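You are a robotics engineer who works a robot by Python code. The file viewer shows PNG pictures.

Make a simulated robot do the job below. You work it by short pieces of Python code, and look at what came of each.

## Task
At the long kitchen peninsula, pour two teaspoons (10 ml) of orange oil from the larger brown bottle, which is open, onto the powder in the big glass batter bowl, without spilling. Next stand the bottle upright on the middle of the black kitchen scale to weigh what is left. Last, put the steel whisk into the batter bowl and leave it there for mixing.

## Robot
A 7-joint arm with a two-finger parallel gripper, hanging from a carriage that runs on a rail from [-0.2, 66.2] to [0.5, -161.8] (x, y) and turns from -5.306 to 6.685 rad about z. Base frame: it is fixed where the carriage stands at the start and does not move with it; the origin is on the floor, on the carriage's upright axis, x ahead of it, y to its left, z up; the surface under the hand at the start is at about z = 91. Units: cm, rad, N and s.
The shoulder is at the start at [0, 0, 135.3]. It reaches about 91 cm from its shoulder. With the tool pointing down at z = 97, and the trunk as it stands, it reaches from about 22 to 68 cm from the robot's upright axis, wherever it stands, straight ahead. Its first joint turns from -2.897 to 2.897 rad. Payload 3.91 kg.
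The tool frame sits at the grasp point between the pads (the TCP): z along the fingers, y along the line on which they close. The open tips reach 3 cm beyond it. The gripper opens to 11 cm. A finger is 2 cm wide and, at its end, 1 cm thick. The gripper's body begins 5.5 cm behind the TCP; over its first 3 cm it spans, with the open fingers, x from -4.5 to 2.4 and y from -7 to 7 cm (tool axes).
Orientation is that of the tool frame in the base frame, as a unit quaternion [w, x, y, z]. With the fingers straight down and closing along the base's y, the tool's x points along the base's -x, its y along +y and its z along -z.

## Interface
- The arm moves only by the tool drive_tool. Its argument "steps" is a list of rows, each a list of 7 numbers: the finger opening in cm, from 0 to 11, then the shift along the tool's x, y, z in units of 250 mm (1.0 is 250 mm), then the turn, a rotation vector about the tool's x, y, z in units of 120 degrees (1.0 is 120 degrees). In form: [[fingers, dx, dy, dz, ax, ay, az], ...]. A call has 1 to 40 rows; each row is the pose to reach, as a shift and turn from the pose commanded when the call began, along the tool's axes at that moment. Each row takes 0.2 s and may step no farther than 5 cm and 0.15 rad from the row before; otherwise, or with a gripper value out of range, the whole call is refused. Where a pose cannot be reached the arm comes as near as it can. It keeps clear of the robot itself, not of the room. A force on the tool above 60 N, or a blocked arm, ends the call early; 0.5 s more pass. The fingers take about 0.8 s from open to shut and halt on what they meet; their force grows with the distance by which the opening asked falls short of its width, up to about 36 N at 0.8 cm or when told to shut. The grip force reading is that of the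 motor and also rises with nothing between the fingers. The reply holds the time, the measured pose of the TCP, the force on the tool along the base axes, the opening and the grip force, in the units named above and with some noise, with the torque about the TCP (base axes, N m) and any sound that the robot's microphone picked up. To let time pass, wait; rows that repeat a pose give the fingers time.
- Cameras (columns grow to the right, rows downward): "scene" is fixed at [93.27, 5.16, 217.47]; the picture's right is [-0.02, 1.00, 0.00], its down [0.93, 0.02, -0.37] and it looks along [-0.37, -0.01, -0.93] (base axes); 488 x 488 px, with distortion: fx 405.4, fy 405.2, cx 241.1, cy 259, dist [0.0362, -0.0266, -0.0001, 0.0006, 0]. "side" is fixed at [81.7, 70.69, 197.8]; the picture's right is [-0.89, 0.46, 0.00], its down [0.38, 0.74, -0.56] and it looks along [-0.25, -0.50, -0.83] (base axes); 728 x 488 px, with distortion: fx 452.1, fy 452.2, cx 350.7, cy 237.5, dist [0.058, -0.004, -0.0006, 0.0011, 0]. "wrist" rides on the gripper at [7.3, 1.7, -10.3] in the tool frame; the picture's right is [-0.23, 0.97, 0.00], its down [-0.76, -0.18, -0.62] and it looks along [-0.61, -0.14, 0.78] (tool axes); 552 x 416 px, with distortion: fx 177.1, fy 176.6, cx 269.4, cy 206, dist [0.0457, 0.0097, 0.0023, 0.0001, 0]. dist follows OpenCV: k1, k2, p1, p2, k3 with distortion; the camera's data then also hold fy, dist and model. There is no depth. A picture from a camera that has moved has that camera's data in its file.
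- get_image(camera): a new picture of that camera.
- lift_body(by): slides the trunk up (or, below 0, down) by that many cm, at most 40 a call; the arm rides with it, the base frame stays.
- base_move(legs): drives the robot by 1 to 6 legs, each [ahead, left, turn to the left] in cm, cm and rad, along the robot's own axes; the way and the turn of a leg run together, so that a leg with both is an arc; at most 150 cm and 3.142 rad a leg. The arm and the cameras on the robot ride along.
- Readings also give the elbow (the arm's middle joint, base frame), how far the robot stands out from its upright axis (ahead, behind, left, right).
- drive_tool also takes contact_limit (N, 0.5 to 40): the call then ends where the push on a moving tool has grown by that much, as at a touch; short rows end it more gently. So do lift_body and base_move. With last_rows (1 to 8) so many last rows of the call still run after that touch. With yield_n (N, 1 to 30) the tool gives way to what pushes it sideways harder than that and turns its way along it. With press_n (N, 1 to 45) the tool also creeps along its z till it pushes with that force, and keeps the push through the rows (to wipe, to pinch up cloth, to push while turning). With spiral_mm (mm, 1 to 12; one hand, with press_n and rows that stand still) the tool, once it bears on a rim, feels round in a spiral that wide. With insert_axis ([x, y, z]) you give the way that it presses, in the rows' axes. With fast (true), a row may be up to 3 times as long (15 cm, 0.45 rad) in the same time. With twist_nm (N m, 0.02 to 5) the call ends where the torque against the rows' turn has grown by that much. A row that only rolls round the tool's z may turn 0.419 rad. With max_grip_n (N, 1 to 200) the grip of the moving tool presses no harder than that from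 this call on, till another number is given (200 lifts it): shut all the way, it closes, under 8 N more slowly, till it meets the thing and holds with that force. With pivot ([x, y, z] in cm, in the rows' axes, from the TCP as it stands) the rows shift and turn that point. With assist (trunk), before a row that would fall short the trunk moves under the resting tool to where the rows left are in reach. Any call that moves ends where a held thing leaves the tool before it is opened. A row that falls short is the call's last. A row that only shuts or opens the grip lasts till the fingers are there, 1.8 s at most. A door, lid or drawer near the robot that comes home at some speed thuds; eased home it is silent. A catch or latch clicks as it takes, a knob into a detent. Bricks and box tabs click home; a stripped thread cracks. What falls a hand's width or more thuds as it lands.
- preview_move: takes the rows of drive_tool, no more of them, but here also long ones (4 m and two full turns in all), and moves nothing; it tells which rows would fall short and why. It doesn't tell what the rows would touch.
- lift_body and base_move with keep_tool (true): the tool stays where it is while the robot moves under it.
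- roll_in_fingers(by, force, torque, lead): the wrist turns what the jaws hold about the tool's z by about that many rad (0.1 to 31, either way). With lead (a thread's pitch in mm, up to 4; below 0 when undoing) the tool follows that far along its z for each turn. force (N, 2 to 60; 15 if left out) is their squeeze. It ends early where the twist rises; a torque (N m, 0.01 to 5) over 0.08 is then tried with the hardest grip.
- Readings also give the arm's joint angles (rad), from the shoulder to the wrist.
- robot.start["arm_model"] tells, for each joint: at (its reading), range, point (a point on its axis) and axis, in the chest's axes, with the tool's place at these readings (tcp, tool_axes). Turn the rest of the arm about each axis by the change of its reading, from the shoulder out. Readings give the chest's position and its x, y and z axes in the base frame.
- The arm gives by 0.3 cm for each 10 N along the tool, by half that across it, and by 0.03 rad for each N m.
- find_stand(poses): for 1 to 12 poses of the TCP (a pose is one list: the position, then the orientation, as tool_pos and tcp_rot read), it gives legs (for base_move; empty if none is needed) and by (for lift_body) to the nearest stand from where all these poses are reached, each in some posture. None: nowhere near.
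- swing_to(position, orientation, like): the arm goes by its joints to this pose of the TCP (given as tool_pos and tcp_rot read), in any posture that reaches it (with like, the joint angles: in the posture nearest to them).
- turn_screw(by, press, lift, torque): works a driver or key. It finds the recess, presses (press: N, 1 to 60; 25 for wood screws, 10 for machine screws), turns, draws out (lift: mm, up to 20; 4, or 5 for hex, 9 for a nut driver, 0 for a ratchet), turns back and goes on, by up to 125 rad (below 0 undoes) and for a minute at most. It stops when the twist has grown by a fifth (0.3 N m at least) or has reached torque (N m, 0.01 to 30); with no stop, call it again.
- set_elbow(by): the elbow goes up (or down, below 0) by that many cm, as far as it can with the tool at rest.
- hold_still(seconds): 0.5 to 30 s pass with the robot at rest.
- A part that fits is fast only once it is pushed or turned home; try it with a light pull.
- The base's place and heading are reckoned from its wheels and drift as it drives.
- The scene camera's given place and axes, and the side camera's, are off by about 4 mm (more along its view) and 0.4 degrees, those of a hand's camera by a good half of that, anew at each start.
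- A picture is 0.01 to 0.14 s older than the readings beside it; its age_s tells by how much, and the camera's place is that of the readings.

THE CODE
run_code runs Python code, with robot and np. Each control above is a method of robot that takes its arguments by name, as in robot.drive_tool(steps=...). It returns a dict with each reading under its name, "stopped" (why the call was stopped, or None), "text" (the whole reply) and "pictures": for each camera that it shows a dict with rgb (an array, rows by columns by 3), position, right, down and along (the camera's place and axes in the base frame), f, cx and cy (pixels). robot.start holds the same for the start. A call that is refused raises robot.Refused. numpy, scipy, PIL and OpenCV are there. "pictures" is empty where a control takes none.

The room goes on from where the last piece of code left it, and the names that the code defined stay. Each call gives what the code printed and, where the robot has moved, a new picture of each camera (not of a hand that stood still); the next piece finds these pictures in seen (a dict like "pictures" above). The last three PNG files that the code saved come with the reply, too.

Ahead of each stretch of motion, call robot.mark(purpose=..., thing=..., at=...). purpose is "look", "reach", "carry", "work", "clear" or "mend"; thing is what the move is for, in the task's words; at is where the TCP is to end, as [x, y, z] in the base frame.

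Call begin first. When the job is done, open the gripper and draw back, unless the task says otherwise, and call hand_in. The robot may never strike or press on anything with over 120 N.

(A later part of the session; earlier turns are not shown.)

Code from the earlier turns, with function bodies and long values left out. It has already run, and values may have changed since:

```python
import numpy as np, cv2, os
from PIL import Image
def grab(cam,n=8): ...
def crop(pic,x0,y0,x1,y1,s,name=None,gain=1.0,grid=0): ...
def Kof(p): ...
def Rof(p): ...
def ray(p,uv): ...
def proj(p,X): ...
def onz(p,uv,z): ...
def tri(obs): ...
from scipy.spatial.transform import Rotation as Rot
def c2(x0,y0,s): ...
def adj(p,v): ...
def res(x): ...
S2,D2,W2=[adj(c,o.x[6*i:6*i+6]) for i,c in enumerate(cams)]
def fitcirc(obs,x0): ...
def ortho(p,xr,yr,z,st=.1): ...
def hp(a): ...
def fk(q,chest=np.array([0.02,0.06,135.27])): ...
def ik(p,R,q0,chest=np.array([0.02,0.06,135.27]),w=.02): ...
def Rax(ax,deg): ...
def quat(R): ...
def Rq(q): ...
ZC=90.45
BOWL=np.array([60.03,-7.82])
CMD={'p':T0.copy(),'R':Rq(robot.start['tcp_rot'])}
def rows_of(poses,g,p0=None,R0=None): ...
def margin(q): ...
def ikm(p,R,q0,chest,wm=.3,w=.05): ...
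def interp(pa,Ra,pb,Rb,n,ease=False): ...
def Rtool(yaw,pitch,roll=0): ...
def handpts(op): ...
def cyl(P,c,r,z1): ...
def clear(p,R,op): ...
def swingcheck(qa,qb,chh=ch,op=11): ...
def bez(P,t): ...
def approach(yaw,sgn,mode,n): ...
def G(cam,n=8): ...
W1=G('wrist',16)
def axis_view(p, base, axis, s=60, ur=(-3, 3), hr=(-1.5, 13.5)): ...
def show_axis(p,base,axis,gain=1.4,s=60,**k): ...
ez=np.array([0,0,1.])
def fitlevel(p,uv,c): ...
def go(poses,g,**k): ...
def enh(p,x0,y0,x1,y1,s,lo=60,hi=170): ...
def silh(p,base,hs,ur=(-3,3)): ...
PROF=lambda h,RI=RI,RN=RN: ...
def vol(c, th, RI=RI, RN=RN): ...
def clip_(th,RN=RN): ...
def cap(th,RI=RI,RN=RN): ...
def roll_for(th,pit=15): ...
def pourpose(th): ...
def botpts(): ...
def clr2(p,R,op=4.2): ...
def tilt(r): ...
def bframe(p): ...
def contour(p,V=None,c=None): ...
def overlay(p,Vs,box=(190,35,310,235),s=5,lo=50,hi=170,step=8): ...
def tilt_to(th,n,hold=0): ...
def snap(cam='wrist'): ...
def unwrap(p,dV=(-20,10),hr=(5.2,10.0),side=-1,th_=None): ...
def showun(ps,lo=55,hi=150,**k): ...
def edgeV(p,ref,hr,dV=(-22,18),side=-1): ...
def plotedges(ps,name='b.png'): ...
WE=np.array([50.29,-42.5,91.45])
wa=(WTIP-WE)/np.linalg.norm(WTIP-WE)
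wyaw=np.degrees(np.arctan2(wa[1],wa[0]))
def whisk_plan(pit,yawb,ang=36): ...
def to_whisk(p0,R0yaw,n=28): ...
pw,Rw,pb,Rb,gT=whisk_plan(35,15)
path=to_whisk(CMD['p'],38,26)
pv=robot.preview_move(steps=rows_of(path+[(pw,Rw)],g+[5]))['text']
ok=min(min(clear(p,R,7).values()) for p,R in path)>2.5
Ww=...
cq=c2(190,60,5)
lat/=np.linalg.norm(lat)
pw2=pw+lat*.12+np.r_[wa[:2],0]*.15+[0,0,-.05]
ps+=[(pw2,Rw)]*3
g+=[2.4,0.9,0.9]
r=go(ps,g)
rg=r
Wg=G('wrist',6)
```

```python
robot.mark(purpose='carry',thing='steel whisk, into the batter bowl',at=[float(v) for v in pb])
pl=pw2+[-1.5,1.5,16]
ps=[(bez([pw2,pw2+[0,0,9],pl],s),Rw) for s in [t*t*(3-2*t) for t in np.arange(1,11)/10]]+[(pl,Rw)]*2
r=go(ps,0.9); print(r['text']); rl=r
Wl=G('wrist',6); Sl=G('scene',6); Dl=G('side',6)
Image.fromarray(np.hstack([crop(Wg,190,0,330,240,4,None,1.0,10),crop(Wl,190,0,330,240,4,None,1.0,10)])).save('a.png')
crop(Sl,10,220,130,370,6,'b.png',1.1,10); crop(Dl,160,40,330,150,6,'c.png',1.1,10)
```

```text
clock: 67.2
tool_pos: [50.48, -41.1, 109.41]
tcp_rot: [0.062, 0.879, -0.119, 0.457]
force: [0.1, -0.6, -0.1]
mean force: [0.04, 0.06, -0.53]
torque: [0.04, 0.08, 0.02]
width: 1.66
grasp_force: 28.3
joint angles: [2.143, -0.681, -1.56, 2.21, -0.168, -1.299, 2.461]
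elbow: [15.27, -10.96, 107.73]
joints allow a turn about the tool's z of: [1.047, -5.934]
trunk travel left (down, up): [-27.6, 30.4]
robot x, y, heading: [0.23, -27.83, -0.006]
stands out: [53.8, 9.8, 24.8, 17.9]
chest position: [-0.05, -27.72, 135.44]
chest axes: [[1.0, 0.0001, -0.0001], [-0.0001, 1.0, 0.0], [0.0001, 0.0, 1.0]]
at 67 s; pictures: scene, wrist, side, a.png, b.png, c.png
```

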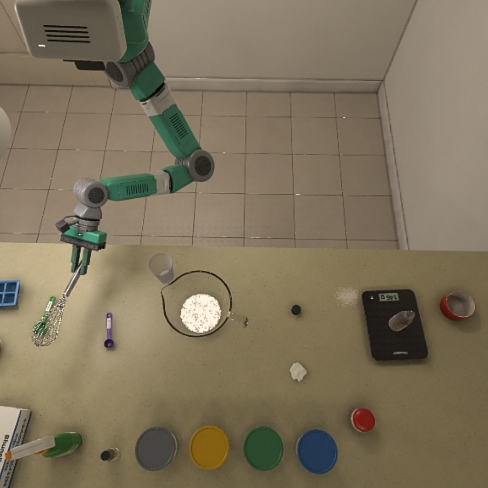

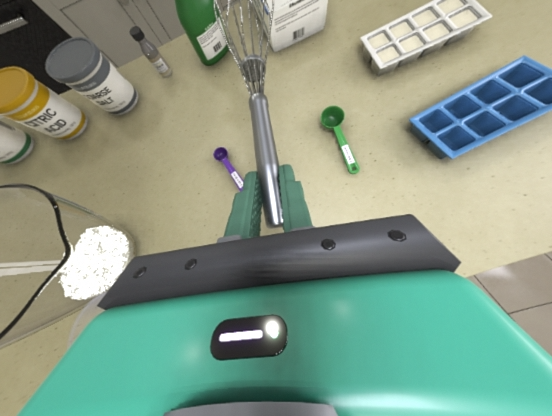

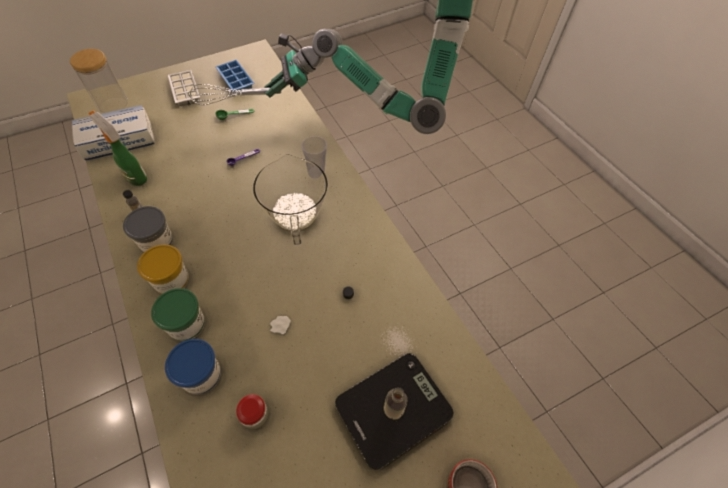

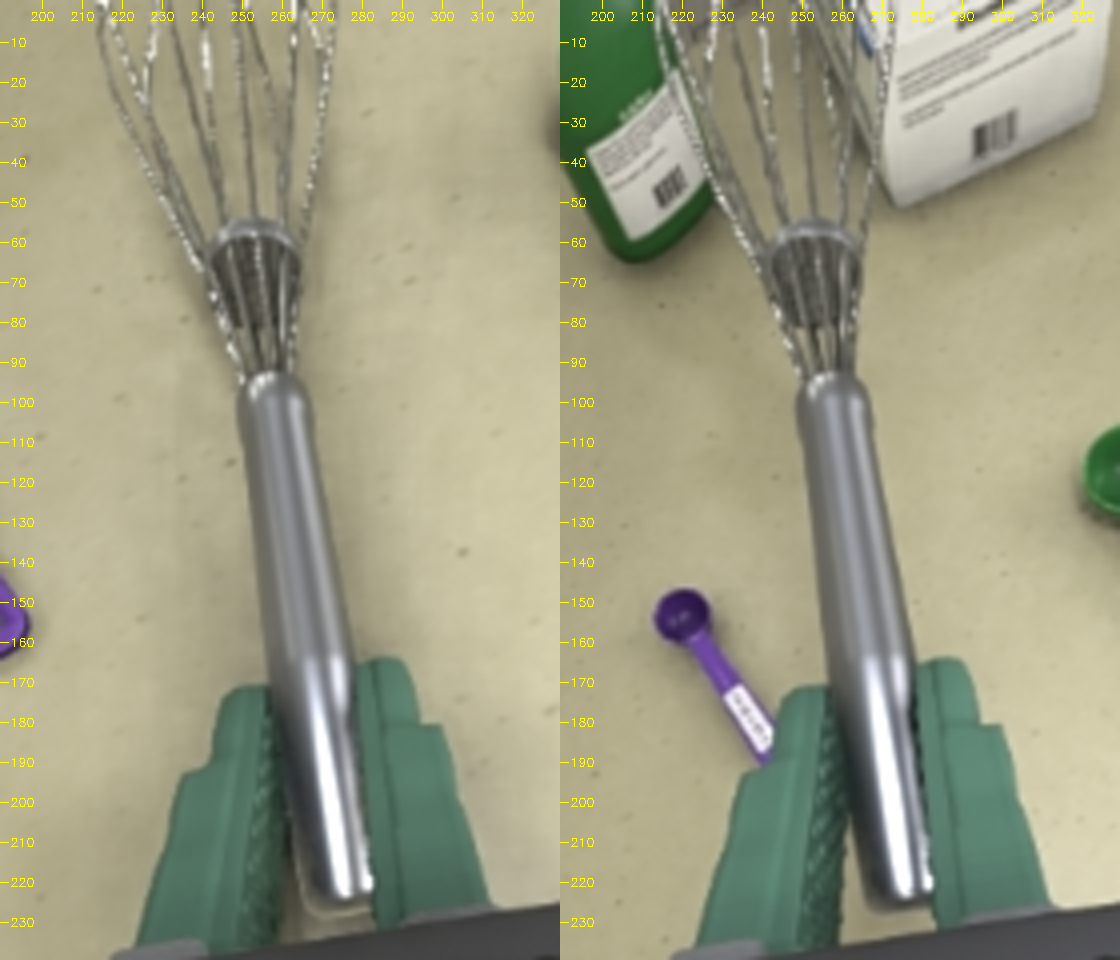

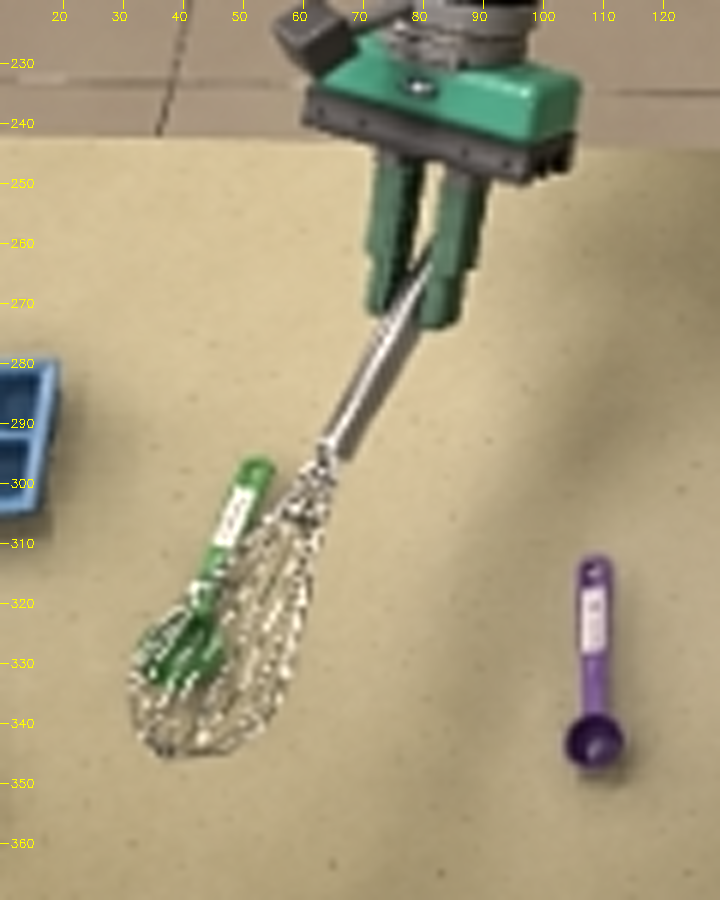

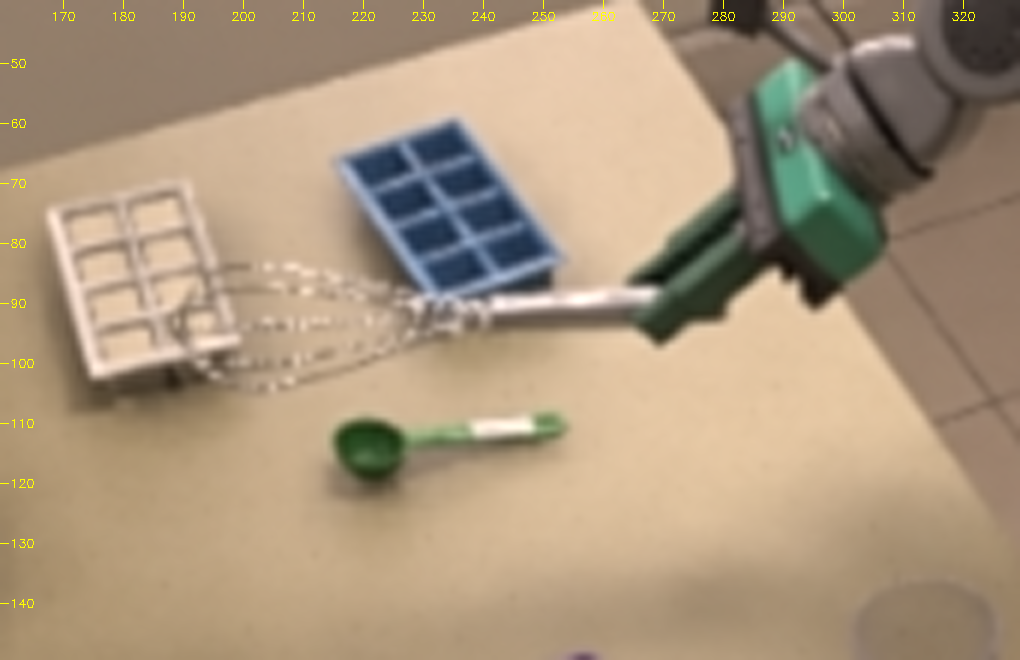

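```python
sl,dl=c2(10,220,6),c2(160,40,6)
tipT,_=tri([(S2,sl(170,752)),(D2,dl(172,318))]); neckT,_=tri([(S2,sl(335,448)),(D2,dl(492,308))])
Rl=Rq(rl['tcp_rot']); pl_=np.array(rl['tool_pos']); Rgm=Rq(rg['tcp_rot']); pgm=np.array(rg['tool_pos'])
OFF=np.array([.1,.4,0])
aW=Rgm.T@wa; eW=Rgm.T@(WE+OFF+[0,0,-.1]-pgm); print('eW',eW,'aW',aW); eW[1]=0; aW[1]=0; aW/=np.linalg.norm(aW)
print('tip odo-true',pl_+Rl@(eW+aW*26.2)-tipT,'neck',pl_+Rl@(eW+aW*11.4)-neckT)
# bowl's outer wall from the earlier side picture
bb=np.r_[BOWL,ZC]; v_=bb-W1['position']; v_[2]=0; v_/=np.linalg.norm(v_); u_=np.cross(v_,ez); H=np.arange(0,14,1.)
for side_ in ([(67,150),(78,220),(95,290),(115,355),(140,410),(165,460),(190,505)],[(575,380),(555,420),(530,465),(505,515)]):
    env=np.full(len(H),99.)
    for X,Y in side_:
        d=bb+u_*(-12+X/30)+ez*(16-Y/30)-W1['position']; P_=W1['position']+d*((ZC+H-W1['position'][2])/d[2])[:,None]; env=np.minimum(env,np.linalg.norm(P_[:,:2]-BOWL,axis=1))
    print(env)
rin=lambda h:np.interp(h,[.6,2.7,5,8,11,13.5],[5.1,6.3,7.35,8.4,9.1,9.55])
WS=np.r_[np.linspace(0,11.4,20),np.linspace(12,26.2,40)]; WR=np.interp(WS,[0,5,11.4,12,15,19,21.5,22.8,24,25,25.8,26.2],[.83,.97,.83,.7,1.35,2.7,3.2,3.25,2.95,2.3,1.3,0])
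def gaps(e,a):
    n1=np.cross(a,ez); n1/=np.linalg.norm(n1); n2=np.cross(n1,a); ph=np.arange(0,6.28,.26)
    P_=(e+WS[:,None,None]*a+WR[:,None,None]*(np.cos(ph)[None,:,None]*n1+np.sin(ph)[None,:,None]*n2)).reshape(-1,3)
    rr=np.linalg.norm(P_[:,:2]-BOWL,axis=1); h=P_[:,2]-ZC; ins=(h<13.3)&(rr<11)
    return dict(wall=(rin(h[ins])-rr[ins]).min() if ins.any() else 9,far=(rin(h)-rr)[20*len(ph):].min(),low=h.min(),rim=(np.hypot(rr-9.79,h-13.45)-.22).min(),cup=cyl(P_,np.array([47.4,-20.2]),3.8,102.2))
YB=15; hd=np.array([np.cos(np.radians(YB)),np.sin(np.radians(YB)),0])
def wpose(ang,srim,gap):
    a=hd*np.cos(np.radians(ang))-ez*np.sin(np.radians(ang)); nn=hd*np.sin(np.radians(ang))+ez*np.cos(np.radians(ang))
    return np.r_[BOWL,ZC+13.45]-hd*9.79+nn*(.22+.97+gap)-a*srim,a
for ang in (30,33,36,39,42):
    print(ang,[(s,round(gaps(*wpose(ang,s,.15))['far'],1),round(gaps(*wpose(ang,s,.15))['low'],1)) for s in (5,5.5,6,6.5,7)])
```

```text
eW [-2.83  -0.079 -0.269] aW [0.654 0.002 0.756]
tip odo-true [-0.429  0.04  -0.81 ] neck [-0.162  0.37  -0.327]
[ 5.66   6.228  6.632  7.205  7.615  8.001  8.556  8.608  9.148  9.184  9.532  9.767  9.761 11.882]
[ 5.057  5.61   6.05   6.515  7.052  7.57   8.769 10.417 12.335 14.416 16.598 18.847 21.14  23.466]
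30 [(5, np.float64(-2.3), np.float64(2.6)), (5.5, np.float64(-1.8), np.float64(2.8)), (6, np.float64(-1.2), np.float64(3.1)), (6.5, np.float64(-0.7), np.float64(3.3)), (7, np.float64(-0.2), np.float64(3.6))]
33 [(5, np.float64(-2.3), np.float64(1.8)), (5.5, np.float64(-1.7), np.float64(2.0)), (6, np.float64(-1.2), np.float64(2.3)), (6.5, np.float64(-0.6), np.float64(2.6)), (7, np.float64(-0.1), np.float64(2.8))]
36 [(5, np.float64(-2.2), np.float64(0.9)), (5.5, np.float64(-1.6), np.float64(1.2)), (6, np.float64(-1.1), np.float64(1.5)), (6.5, np.float64(-0.5), np.float64(1.8)), (7, np.float64(0.0), np.float64(2.1))]
39 [(5, np.float64(-2.1), np.float64(0.2)), (5.5, np.float64(-1.5), np.float64(0.5)), (6, np.float64(-1.0), np.float64(0.8)), (6.5, np.float64(-0.4), np.float64(1.1)), (7, np.float64(0.2), np.float64(1.4))]
42 [(5, np.float64(-1.8), np.float64(-0.6)), (5.5, np.float64(-1.4), np.float64(-0.3)), (6, np.float64(-0.8), np.float64(0.1)), (6.5, np.float64(-0.3), np.float64(0.4)), (7, np.float64(0.3), np.float64(0.7))]
at 67 s; pictures: none, as the robot has not moved
```

```python
aW=Rax([0,1,0],0.6)@aW; relp=np.degrees(np.arctan2(aW[0],aW[2])); print('whisk above tool z by',relp)
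def tool_of(e,a):
    yaw=np.degrees(np.arctan2(a[1],a[0])); ang=-np.degrees(np.arcsin(a[2])); R=Rtool(yaw,ang+relp); return e+OFF-R@eW,R
def whisk_of(p,R): return p+R@eW-OFF,R@aW
pf,Rf=tool_of(*wpose(40,7.1,.12)); pe,Re=tool_of(*wpose(37,8.6,.9)); print(pf,pe)
n=30; path=[]; p0=CMD['p'].copy()
for t in np.arange(1,n+1)/n:
    s=t*t*(3-2*t)
    p=bez([p0,np.array([46,-28,113.]),np.array([42,-13.5,116.]),pe],s)
    k=np.clip((s-.3)/.7,0,1)**1.5
    path.append((p,Rtool(wyaw+(YB-wyaw)*min(1,s*1.1),35+(37+relp-35)*k)))
fin=[tool_of(*wpose(37+3*t,8.6-1.5*t,.9-.78*t)) for t in (.2,.4,.6,.75,.9,1)]
for p,R in path[8:]+fin:
    gg=gaps(*whisk_of(p,R)); print(p.round(1),{k:round(float(v),1) for k,v in gg.items() if k!='far'},round(clear(p-OFF,R,2)['bowl'],1),round(clear(p-OFF,R,2)['cup'],1))
print(max(Rot.from_matrix(a[1].T@b[1]).magnitude() for a,b in zip(path[:-1],path[1:])))
print(robot.preview_move(steps=rows_of(path+fin+[(pf-Rf[:,2]*4,Rf),(pf-Rf[:,2]*8,Rf)],.9))['text'])
```

```text
whisk above tool z by 41.45914912530851
[ 48.975 -10.409 109.621] [ 47.984 -10.674 111.047]
[ 47.8 -32.7 111.5] {'wall': 9.0, 'low': 18.1, 'rim': 17.0, 'cup': 10.6} 16.4 10.2
[ 47.3 -31.  111.9] {'wall': 9.0, 'low': 18.4, 'rim': 15.2, 'cup': 9.7} 15.2 9.2
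[ 46.8 -29.2 112.3] {'wall': 9.0, 'low': 18.8, 'rim': 13.3, 'cup': 8.9} 14.1 8.5
[ 46.4 -27.4 112.6] {'wall': 9.0, 'low': 18.9, 'rim': 11.5, 'cup': 8.4} 13.0 8.1
[ 46.  -25.6 112.9] {'wall': 9.0, 'low': 18.7, 'rim': 9.5, 'cup': 8.2} 12.1 8.1
[ 45.6 -23.8 113.2] {'wall': 9.0, 'low': 18.3, 'rim': 7.6, 'cup': 8.2} 11.3 8.3
[ 45.3 -22.1 113.4] {'wall': 9.0, 'low': 17.7, 'rim': 5.7, 'cup': 8.3} 10.6 8.5
[ 45.1 -20.4 113.6] {'wall': 9.0, 'low': 16.9, 'rim': 4.0, 'cup': 8.2} 10.0 8.5
[ 45.  -18.9 113.6] {'wall': 9.0, 'low': 16.0, 'rim': 2.5, 'cup': 8.0} 9.5 8.6
[ 45.  -17.4 113.6] {'wall': 9.0, 'low': 14.9, 'rim': 1.3, 'cup': 7.7} 9.1 8.5
[ 45.  -16.1 113.6] {'wall': 9.0, 'low': 13.7, 'rim': 0.8, 'cup': 7.4} 8.7 8.4
[ 45.2 -15.  113.4] {'wall': 1.3, 'low': 12.5, 'rim': 0.9, 'cup': 7.3} 8.3 8.2
[ 45.4 -14.  113.2] {'wall': 1.6, 'low': 11.2, 'rim': 1.5, 'cup': 7.2} 7.8 7.9
[ 45.7 -13.2 113. ] {'wall': 2.1, 'low': 9.8, 'rim': 2.3, 'cup': 7.1} 7.3 7.7
[ 46.1 -12.5 112.7] {'wall': 2.4, 'low': 8.6, 'rim': 2.8, 'cup': 7.1} 6.8 7.5
[ 46.4 -11.9 112.3] {'wall': 2.5, 'low': 7.4, 'rim': 2.3, 'cup': 7.1} 6.3 7.3
[ 46.8 -11.5 112. ] {'wall': 2.3, 'low': 6.3, 'rim': 1.9, 'cup': 7.1} 5.8 7.1
[ 47.2 -11.2 111.7] {'wall': 2.1, 'low': 5.3, 'rim': 1.6, 'cup': 7.0} 5.3 7.0
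[ 47.5 -10.9 111.4] {'wall': 1.9, 'low': 4.5, 'rim': 1.3, 'cup': 7.0} 4.9 6.8
[ 47.8 -10.8 111.2] {'wall': 1.8, 'low': 3.9, 'rim': 1.1, 'cup': 6.9} 4.6 6.7
[ 47.9 -10.7 111.1] {'wall': 1.7, 'low': 3.6, 'rim': 1.0, 'cup': 6.9} 4.4 6.6
[ 48.  -10.7 111. ] {'wall': 1.6, 'low': 3.4, 'rim': 1.0, 'cup': 6.9} 4.3 6.6
[ 48.2 -10.6 110.8] {'wall': 1.3, 'low': 3.0, 'rim': 0.8, 'cup': 6.8} 4.0 6.4
[ 48.4 -10.6 110.5] {'wall': 1.1, 'low': 2.6, 'rim': 0.7, 'cup': 6.7} 3.7 6.2
[ 48.6 -10.5 110.2] {'wall': 0.8, 'low': 2.1, 'rim': 0.5, 'cup': 6.6} 3.4 6.0
[ 48.7 -10.5 110. ] {'wall': 0.7, 'low': 1.8, 'rim': 0.4, 'cup': 6.5} 3.1 5.9
[ 48.9 -10.4 109.8] {'wall': 0.5, 'low': 1.4, 'rim': 0.2, 'cup': 6.4} 2.9 5.7
[ 49.  -10.4 109.6] {'wall': 0.3, 'low': 1.2, 'rim': 0.2, 'cup': 6.4} 2.7 5.7
0.06299509993183984
every row is in reach
at 67 s; pictures: scene, wrist, side
```

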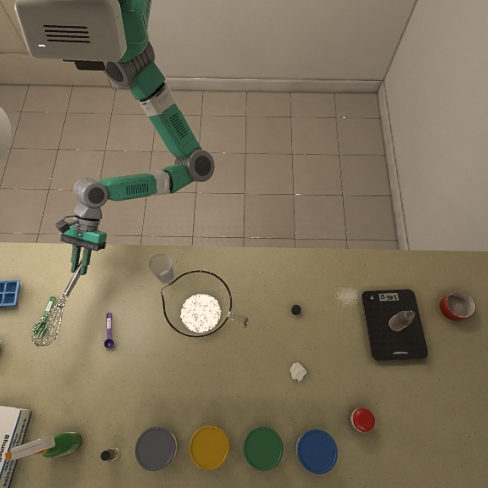

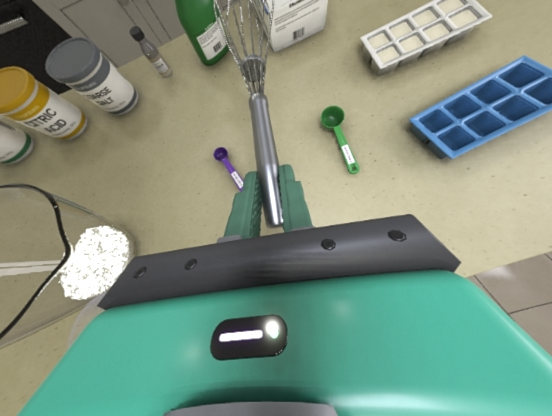

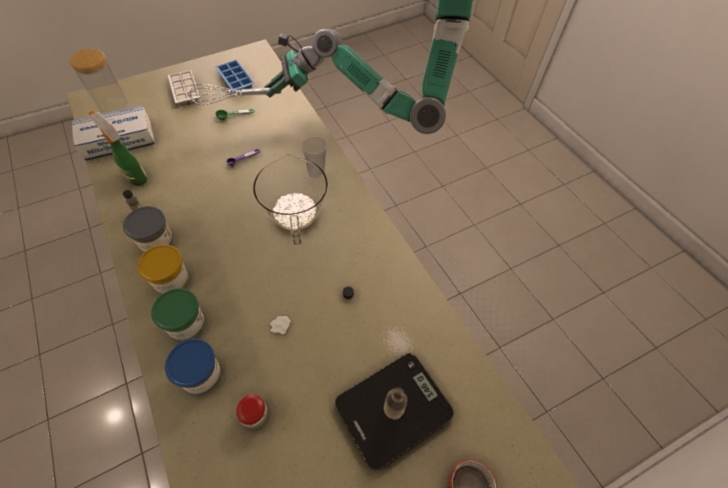

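```python
path=[]
for t in np.arange(1,n+1)/n:
    s=t*t*(3-2*t)
    p=bez([p0,np.array([46,-26,114.]),np.array([41.5,-12.5,119.]),pe],s)
    k=np.clip((s-.3)/.7,0,1)**1.6
    path.append((p,Rtool(wyaw+(YB-wyaw)*min(1,s*1.1),35+(37+relp-35)*k)))
gs=[gaps(*whisk_of(p,R)) for p,R in path]; print([round(float(g_['rim']),1) for g_ in gs],[round(float(g_['wall']),1) for g_ in gs])
pv=robot.preview_move(steps=rows_of(path+fin+[(pf-Rf[:,2]*4,Rf),(pf-Rf[:,2]*8,Rf)],.9))['text']; print(pv)
if pv.startswith('every row') and min(g_['rim'] for g_ in gs[:-7])>1.8:
    robot.mark(purpose='carry',thing='steel whisk, into the batter bowl',at=[float(v) for v in pf])
    r=go(path,.9); print(r['text'])
    Wb=G('wrist',6); Sb=G('scene',6); Db=G('side',6)
    def drawwh(p,box,s,r):
        im=crop(p,*box,s,None,1.1); e,a=whisk_of(np.array(r['tool_pos']),Rq(r['tcp_rot'])); o=OFF if p is Wb else 0
        for ss in (0,3.3,7.1,11.4,15,22.8,26.2):
            uv=proj(p,e+a*ss+o); cv2.circle(im,(int((uv[0]-box[0]+.5)*s),int((uv[1]-box[1]+.5)*s)),2,(255,0,0),-1)
        for ph in np.arange(0,6.28,.2):
            uv=proj(p,np.r_[BOWL,103.93]+9.79*np.array([np.cos(ph),np.sin(ph),0])+o); cv2.circle(im,(int((uv[0]-box[0]+.5)*s),int((uv[1]-box[1]+.5)*s)),1,(0,255,0),-1)
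        return im
    Image.fromarray(drawwh(Sb,(145,235,260,345),8,r)).save('a.png'); Image.fromarray(drawwh(Db,(240,110,360,250),7,r)).save('b.png'); Image.fromarray(drawwh(Wb,(120,0,420,250),4,r)).save('c.png')
```

```text
[24.5, 24.1, 23.5, 22.7, 21.7, 20.6, 19.3, 18.0, 16.5, 14.7, 13.0, 11.3, 9.8, 8.2, 6.7, 5.4, 4.2, 3.4, 2.7, 2.4, 2.4, 2.6, 3.0, 3.1, 2.5, 1.9, 1.5, 1.2, 1.1, 1.0] [9.0, 9.0, 9.0, 9.0, 9.0, 9.0, 9.0, 9.0, 9.0, 9.0, 9.0, 9.0, 9.0, 9.0, 9.0, 9.0, 9.0, 9.0, 9.0, 9.0, 3.3, 2.7, 2.7, 2.7, 2.5, 2.2, 2.0, 1.8, 1.7, 1.6]
every row is in reach
clock: 73.5
tool_pos: [47.9, -10.7, 111.03]
tcp_rot: [-0.015, 0.987, 0.128, 0.1]
force: [-0.7, 0.3, -1.2]
torque: [-0.01, 0.04, 0.02]
width: 1.66
grasp_force: 28.2
joint angles: [1.932, -1.004, -1.922, 1.899, -0.941, -1.881, 2.468]
elbow: [14.27, -0.32, 117.18]
joints allow a turn about the tool's z of: [0.524, -5.585]
trunk travel left (down, up): [-27.6, 30.4]
robot x, y, heading: [0.23, -27.83, -0.006]
stands out: [55.5, 9.4, 35.8, 9.6]
chest position: [-0.04, -27.72, 135.44]
chest axes: [[1.0, 0.0001, 0.0001], [-0.0001, 1.0, 0.0001], [-0.0001, -0.0001, 1.0]]
at 76 s; pictures: scene, wrist, side, a.png, b.png, c.png
```

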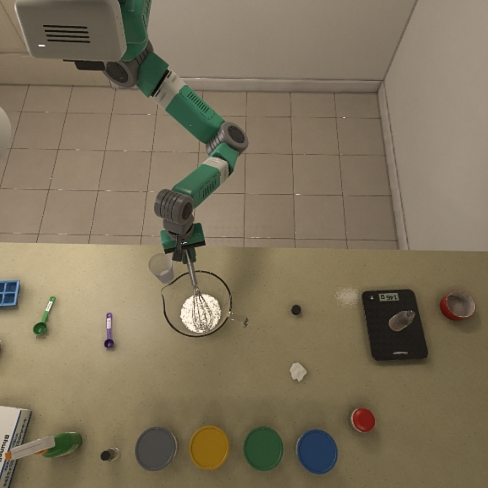

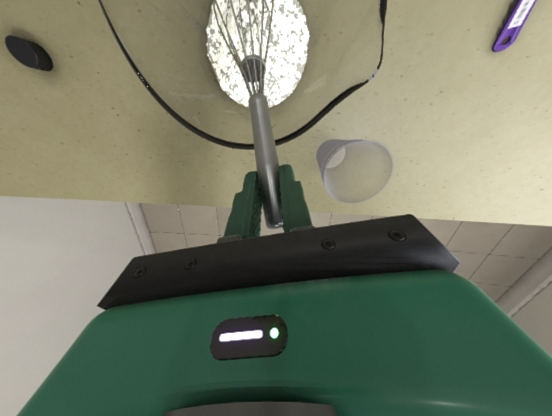

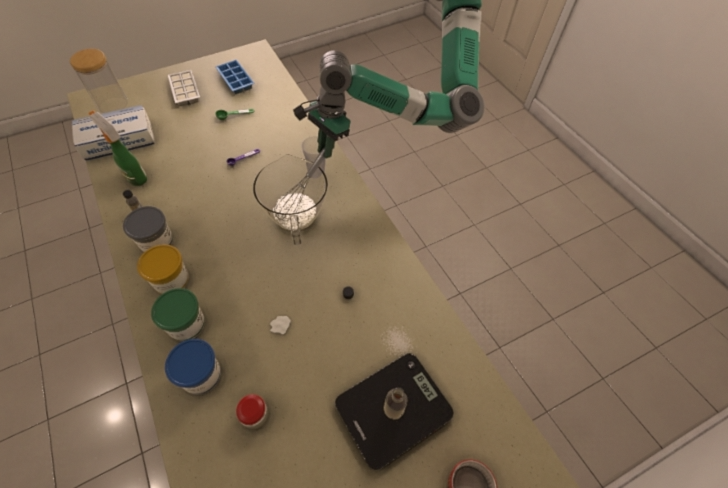

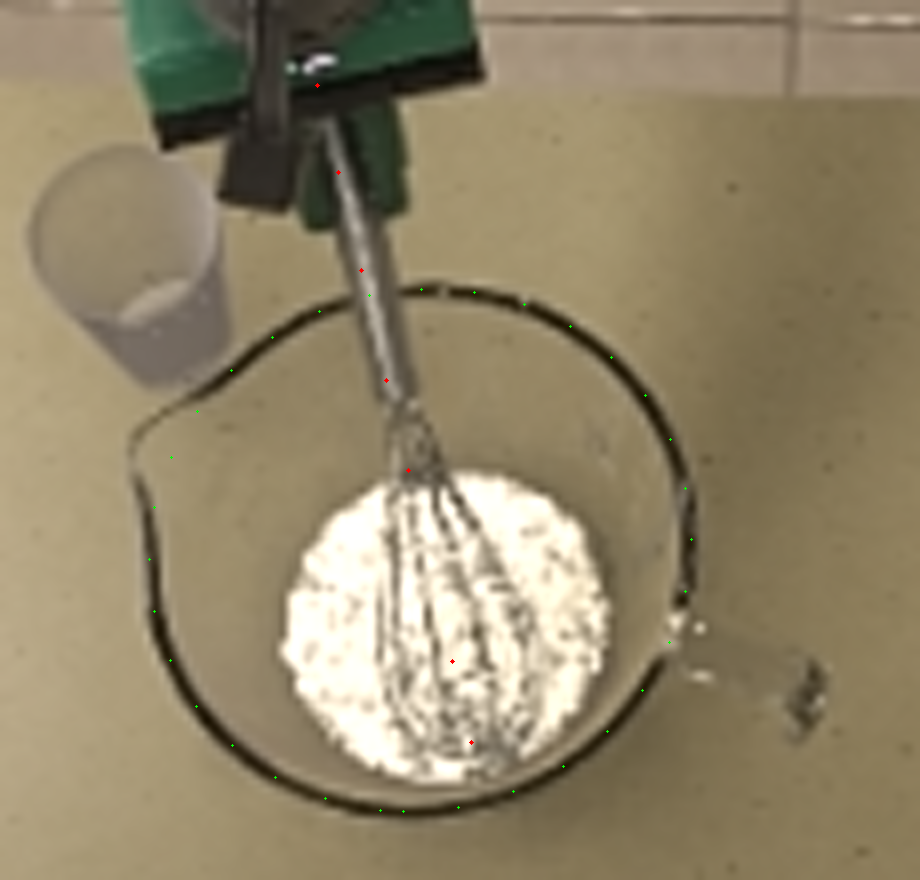

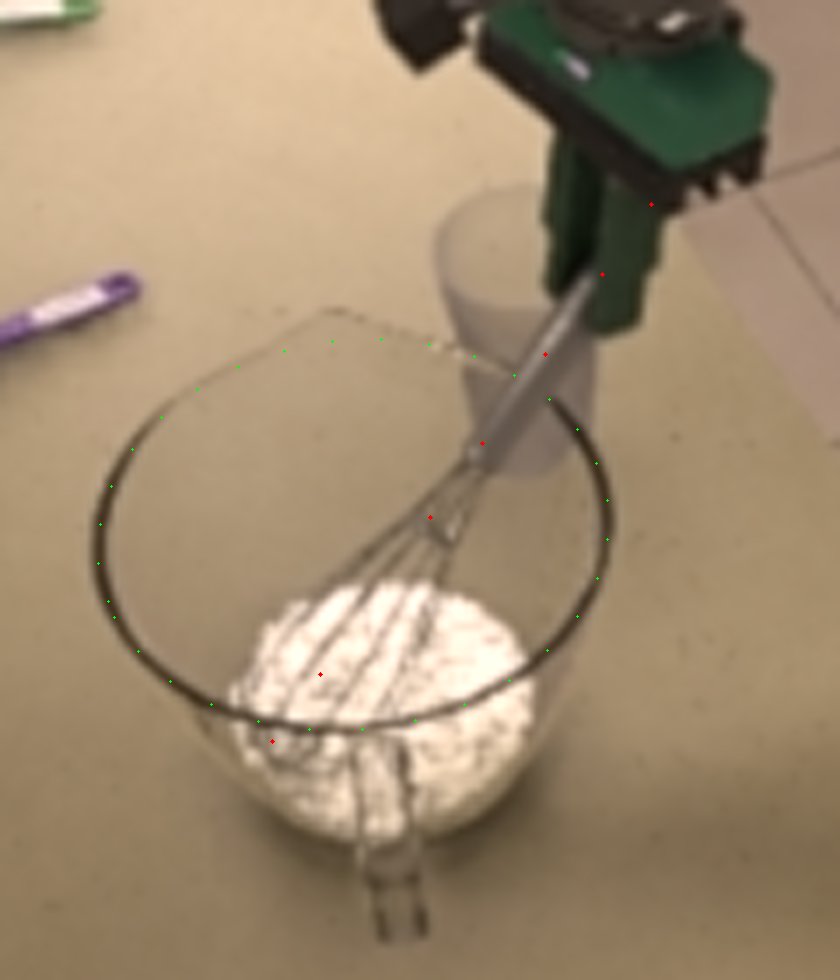

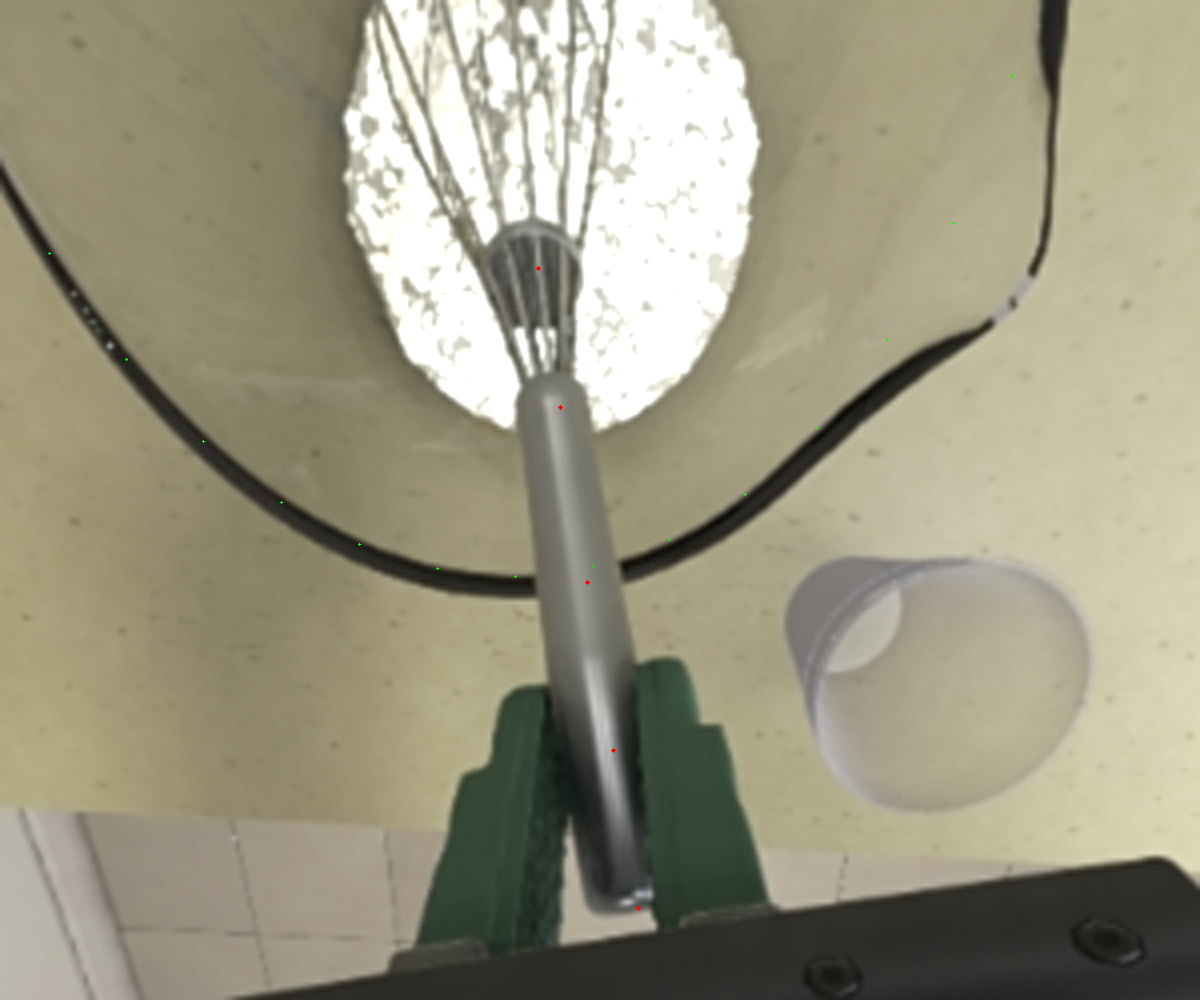

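```python
eW=eW+aW*.5; OFF=np.array([0,.1,0])
pf,Rf=tool_of(*wpose(41,7.15,.05)); print(pf,gaps(*whisk_of(pf,Rf)))
ps=interp(CMD['p'],CMD['R'],pf,Rf,8)+[(pf,Rf)]*2
print(robot.preview_move(steps=rows_of(ps+[(pf-Rf[:,2]*7,Rf)],.9))['text'])
r=go(ps,.9,contact_limit=2.0); print(r['text'])
Wb=G('wrist',4); Sb=G('scene',4); Db=G('side',4)
Image.fromarray(drawwh(Sb,(145,235,260,345),8,r)).save('a.png'); Image.fromarray(drawwh(Db,(240,110,360,250),7,r)).save('b.png'); Image.fromarray(drawwh(Wb,(120,0,420,250),4,r)).save('c.png')
```

```text
[ 48.526 -10.802 109.959] {'wall': np.float64(0.4274511912282968), 'far': np.float64(0.43522094492629115), 'low': np.float64(0.9711543068300159), 'rim': np.float64(0.10247222435382661), 'cup': np.float64(6.37329951062903)}
every row is in reach
clock: 78.1
tool_pos: [48.27, -10.7, 110.46]
tcp_rot: [-0.012, 0.988, 0.131, 0.079]
force: [-0.3, 0.2, -0.3]
torque: [0.0, -0.04, 0.0]
width: 1.66
grasp_force: 28.7
joint angles: [1.958, -1.014, -1.922, 1.848, -0.969, -1.89, 2.47]
elbow: [14.75, -0.24, 117.35]
joints allow a turn about the tool's z of: [0.524, -5.585]
trunk travel left (down, up): [-27.6, 30.4]
robot x, y, heading: [0.23, -27.83, -0.006]
stands out: [56.4, 9.4, 35.5, 9.6]
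chest position: [-0.05, -27.73, 135.44]
chest axes: [[1.0, 0.0001, 0.0], [-0.0001, 1.0, 0.0], [0.0, 0.0, 1.0]]
stopped in row 7: the force on the tool changed by as much as was asked; the commanded pose now lies on the row's line, as far along as the tool got
at 80 s; pictures: scene, wrist, side, a.png, b.png, c.png
```

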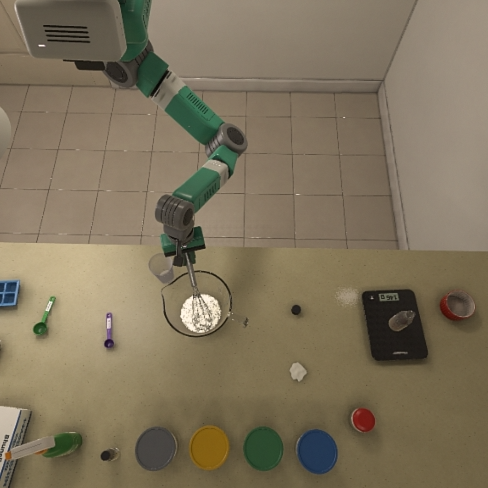

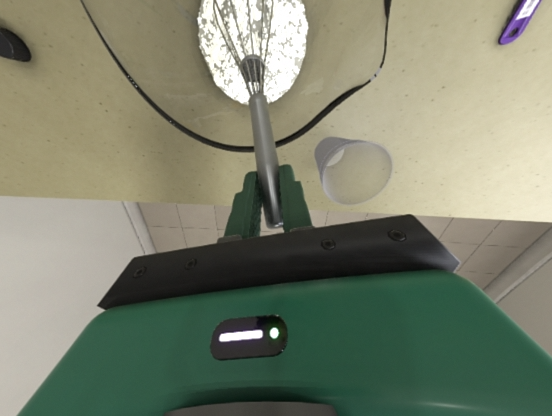

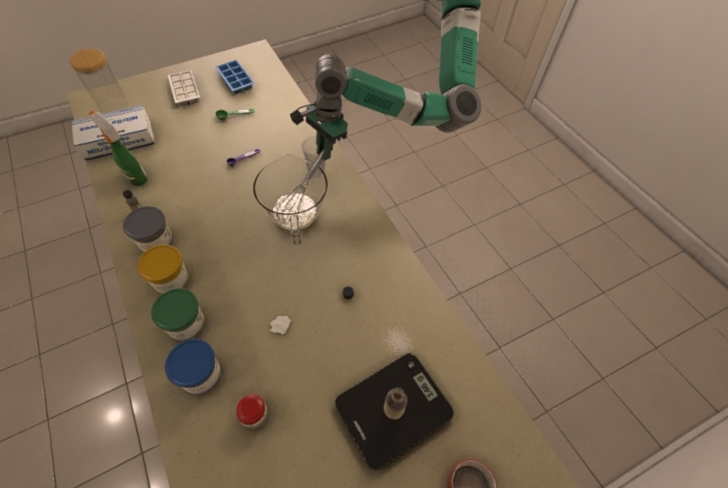

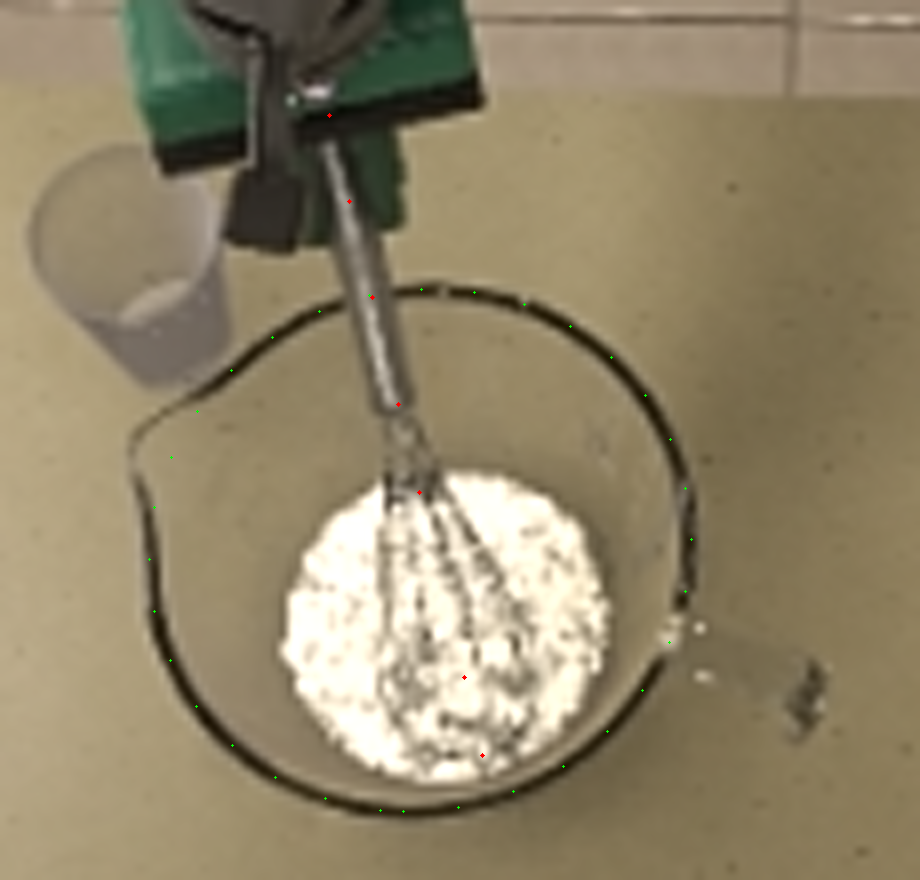

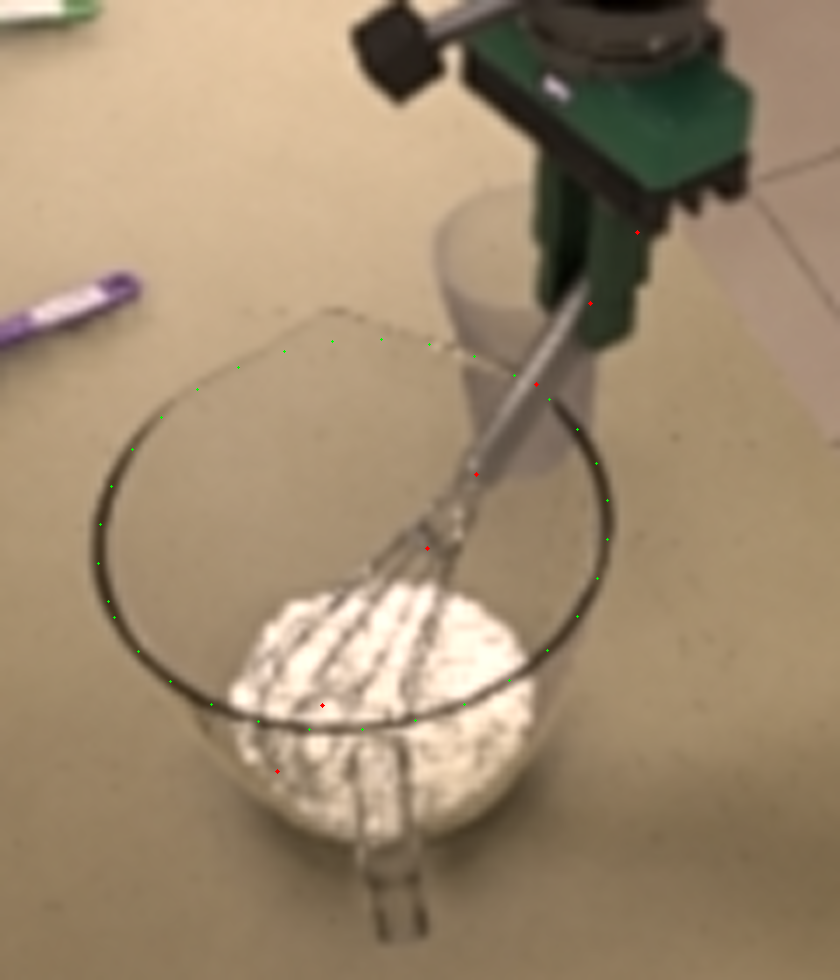

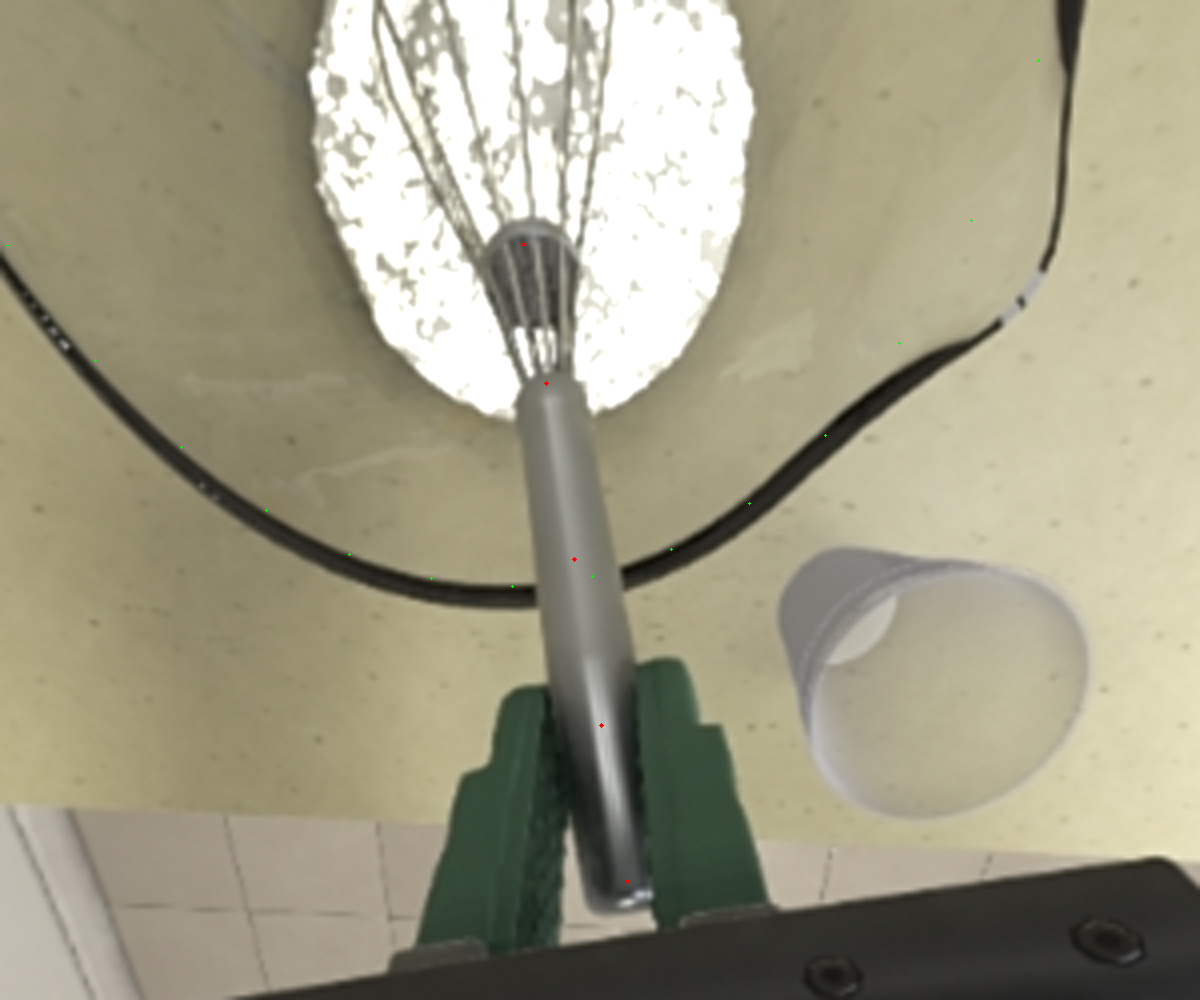

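```python
pc,Rc_=CMD['p'].copy(),CMD['R'].copy()
pend=pc-Rc_[:,2]*10+[-3,0,0]
robot.mark(purpose='clear',thing='steel whisk in the batter bowl',at=[float(v) for v in pend])
r=go([(pc,Rc_)]*4,[1.7,2.3,3.2,4.5]); print(r['text'])
Wb=G('wrist',4); Sb=G('scene',4); Db=G('side',4)
Image.fromarray(drawwh(Sb,(145,235,260,345),8,r)).save('a.png'); Image.fromarray(drawwh(Db,(240,110,360,250),7,r)).save('b.png')
for d in ([0,0,0],[-3,0,0],[-2,-3,0]):
    pe_=pc-Rc_[:,2]*10+d; print(d,robot.preview_move(steps=rows_of(interp(pc,Rc_,pe_,Rtool(15,70),8,True),8))['text'])
```

```text
clock: 81.4
tool_pos: [48.28, -10.6, 110.3]
tcp_rot: [-0.011, 0.989, 0.13, 0.074]
force: [-0.1, 0.7, -0.2]
mean force: [0.23, -0.1, 0.04]
torque: [0.01, 0.02, 0.0]
width: 4.48
grasp_force: 0.0
joint angles: [1.962, -1.018, -1.922, 1.841, -0.972, -1.892, 2.47]
elbow: [15.16, -0.68, 117.47]
joints allow a turn about the tool's z of: [0.524, -5.585]
trunk travel left (down, up): [-27.6, 30.4]
robot x, y, heading: [0.23, -27.83, -0.006]
stands out: [56.6, 9.4, 35.5, 9.6]
chest position: [-0.04, -27.73, 135.44]
chest axes: [[1.0, 0.0001, 0.0], [-0.0001, 1.0, 0.0], [0.0, 0.0, 1.0]]
[0, 0, 0] every row is in reach
[-3, 0, 0] every row is in reach
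[-2, -3, 0] every row is in reach
at 83 s; pictures: scene, wrist, side, a.png, b.png
```

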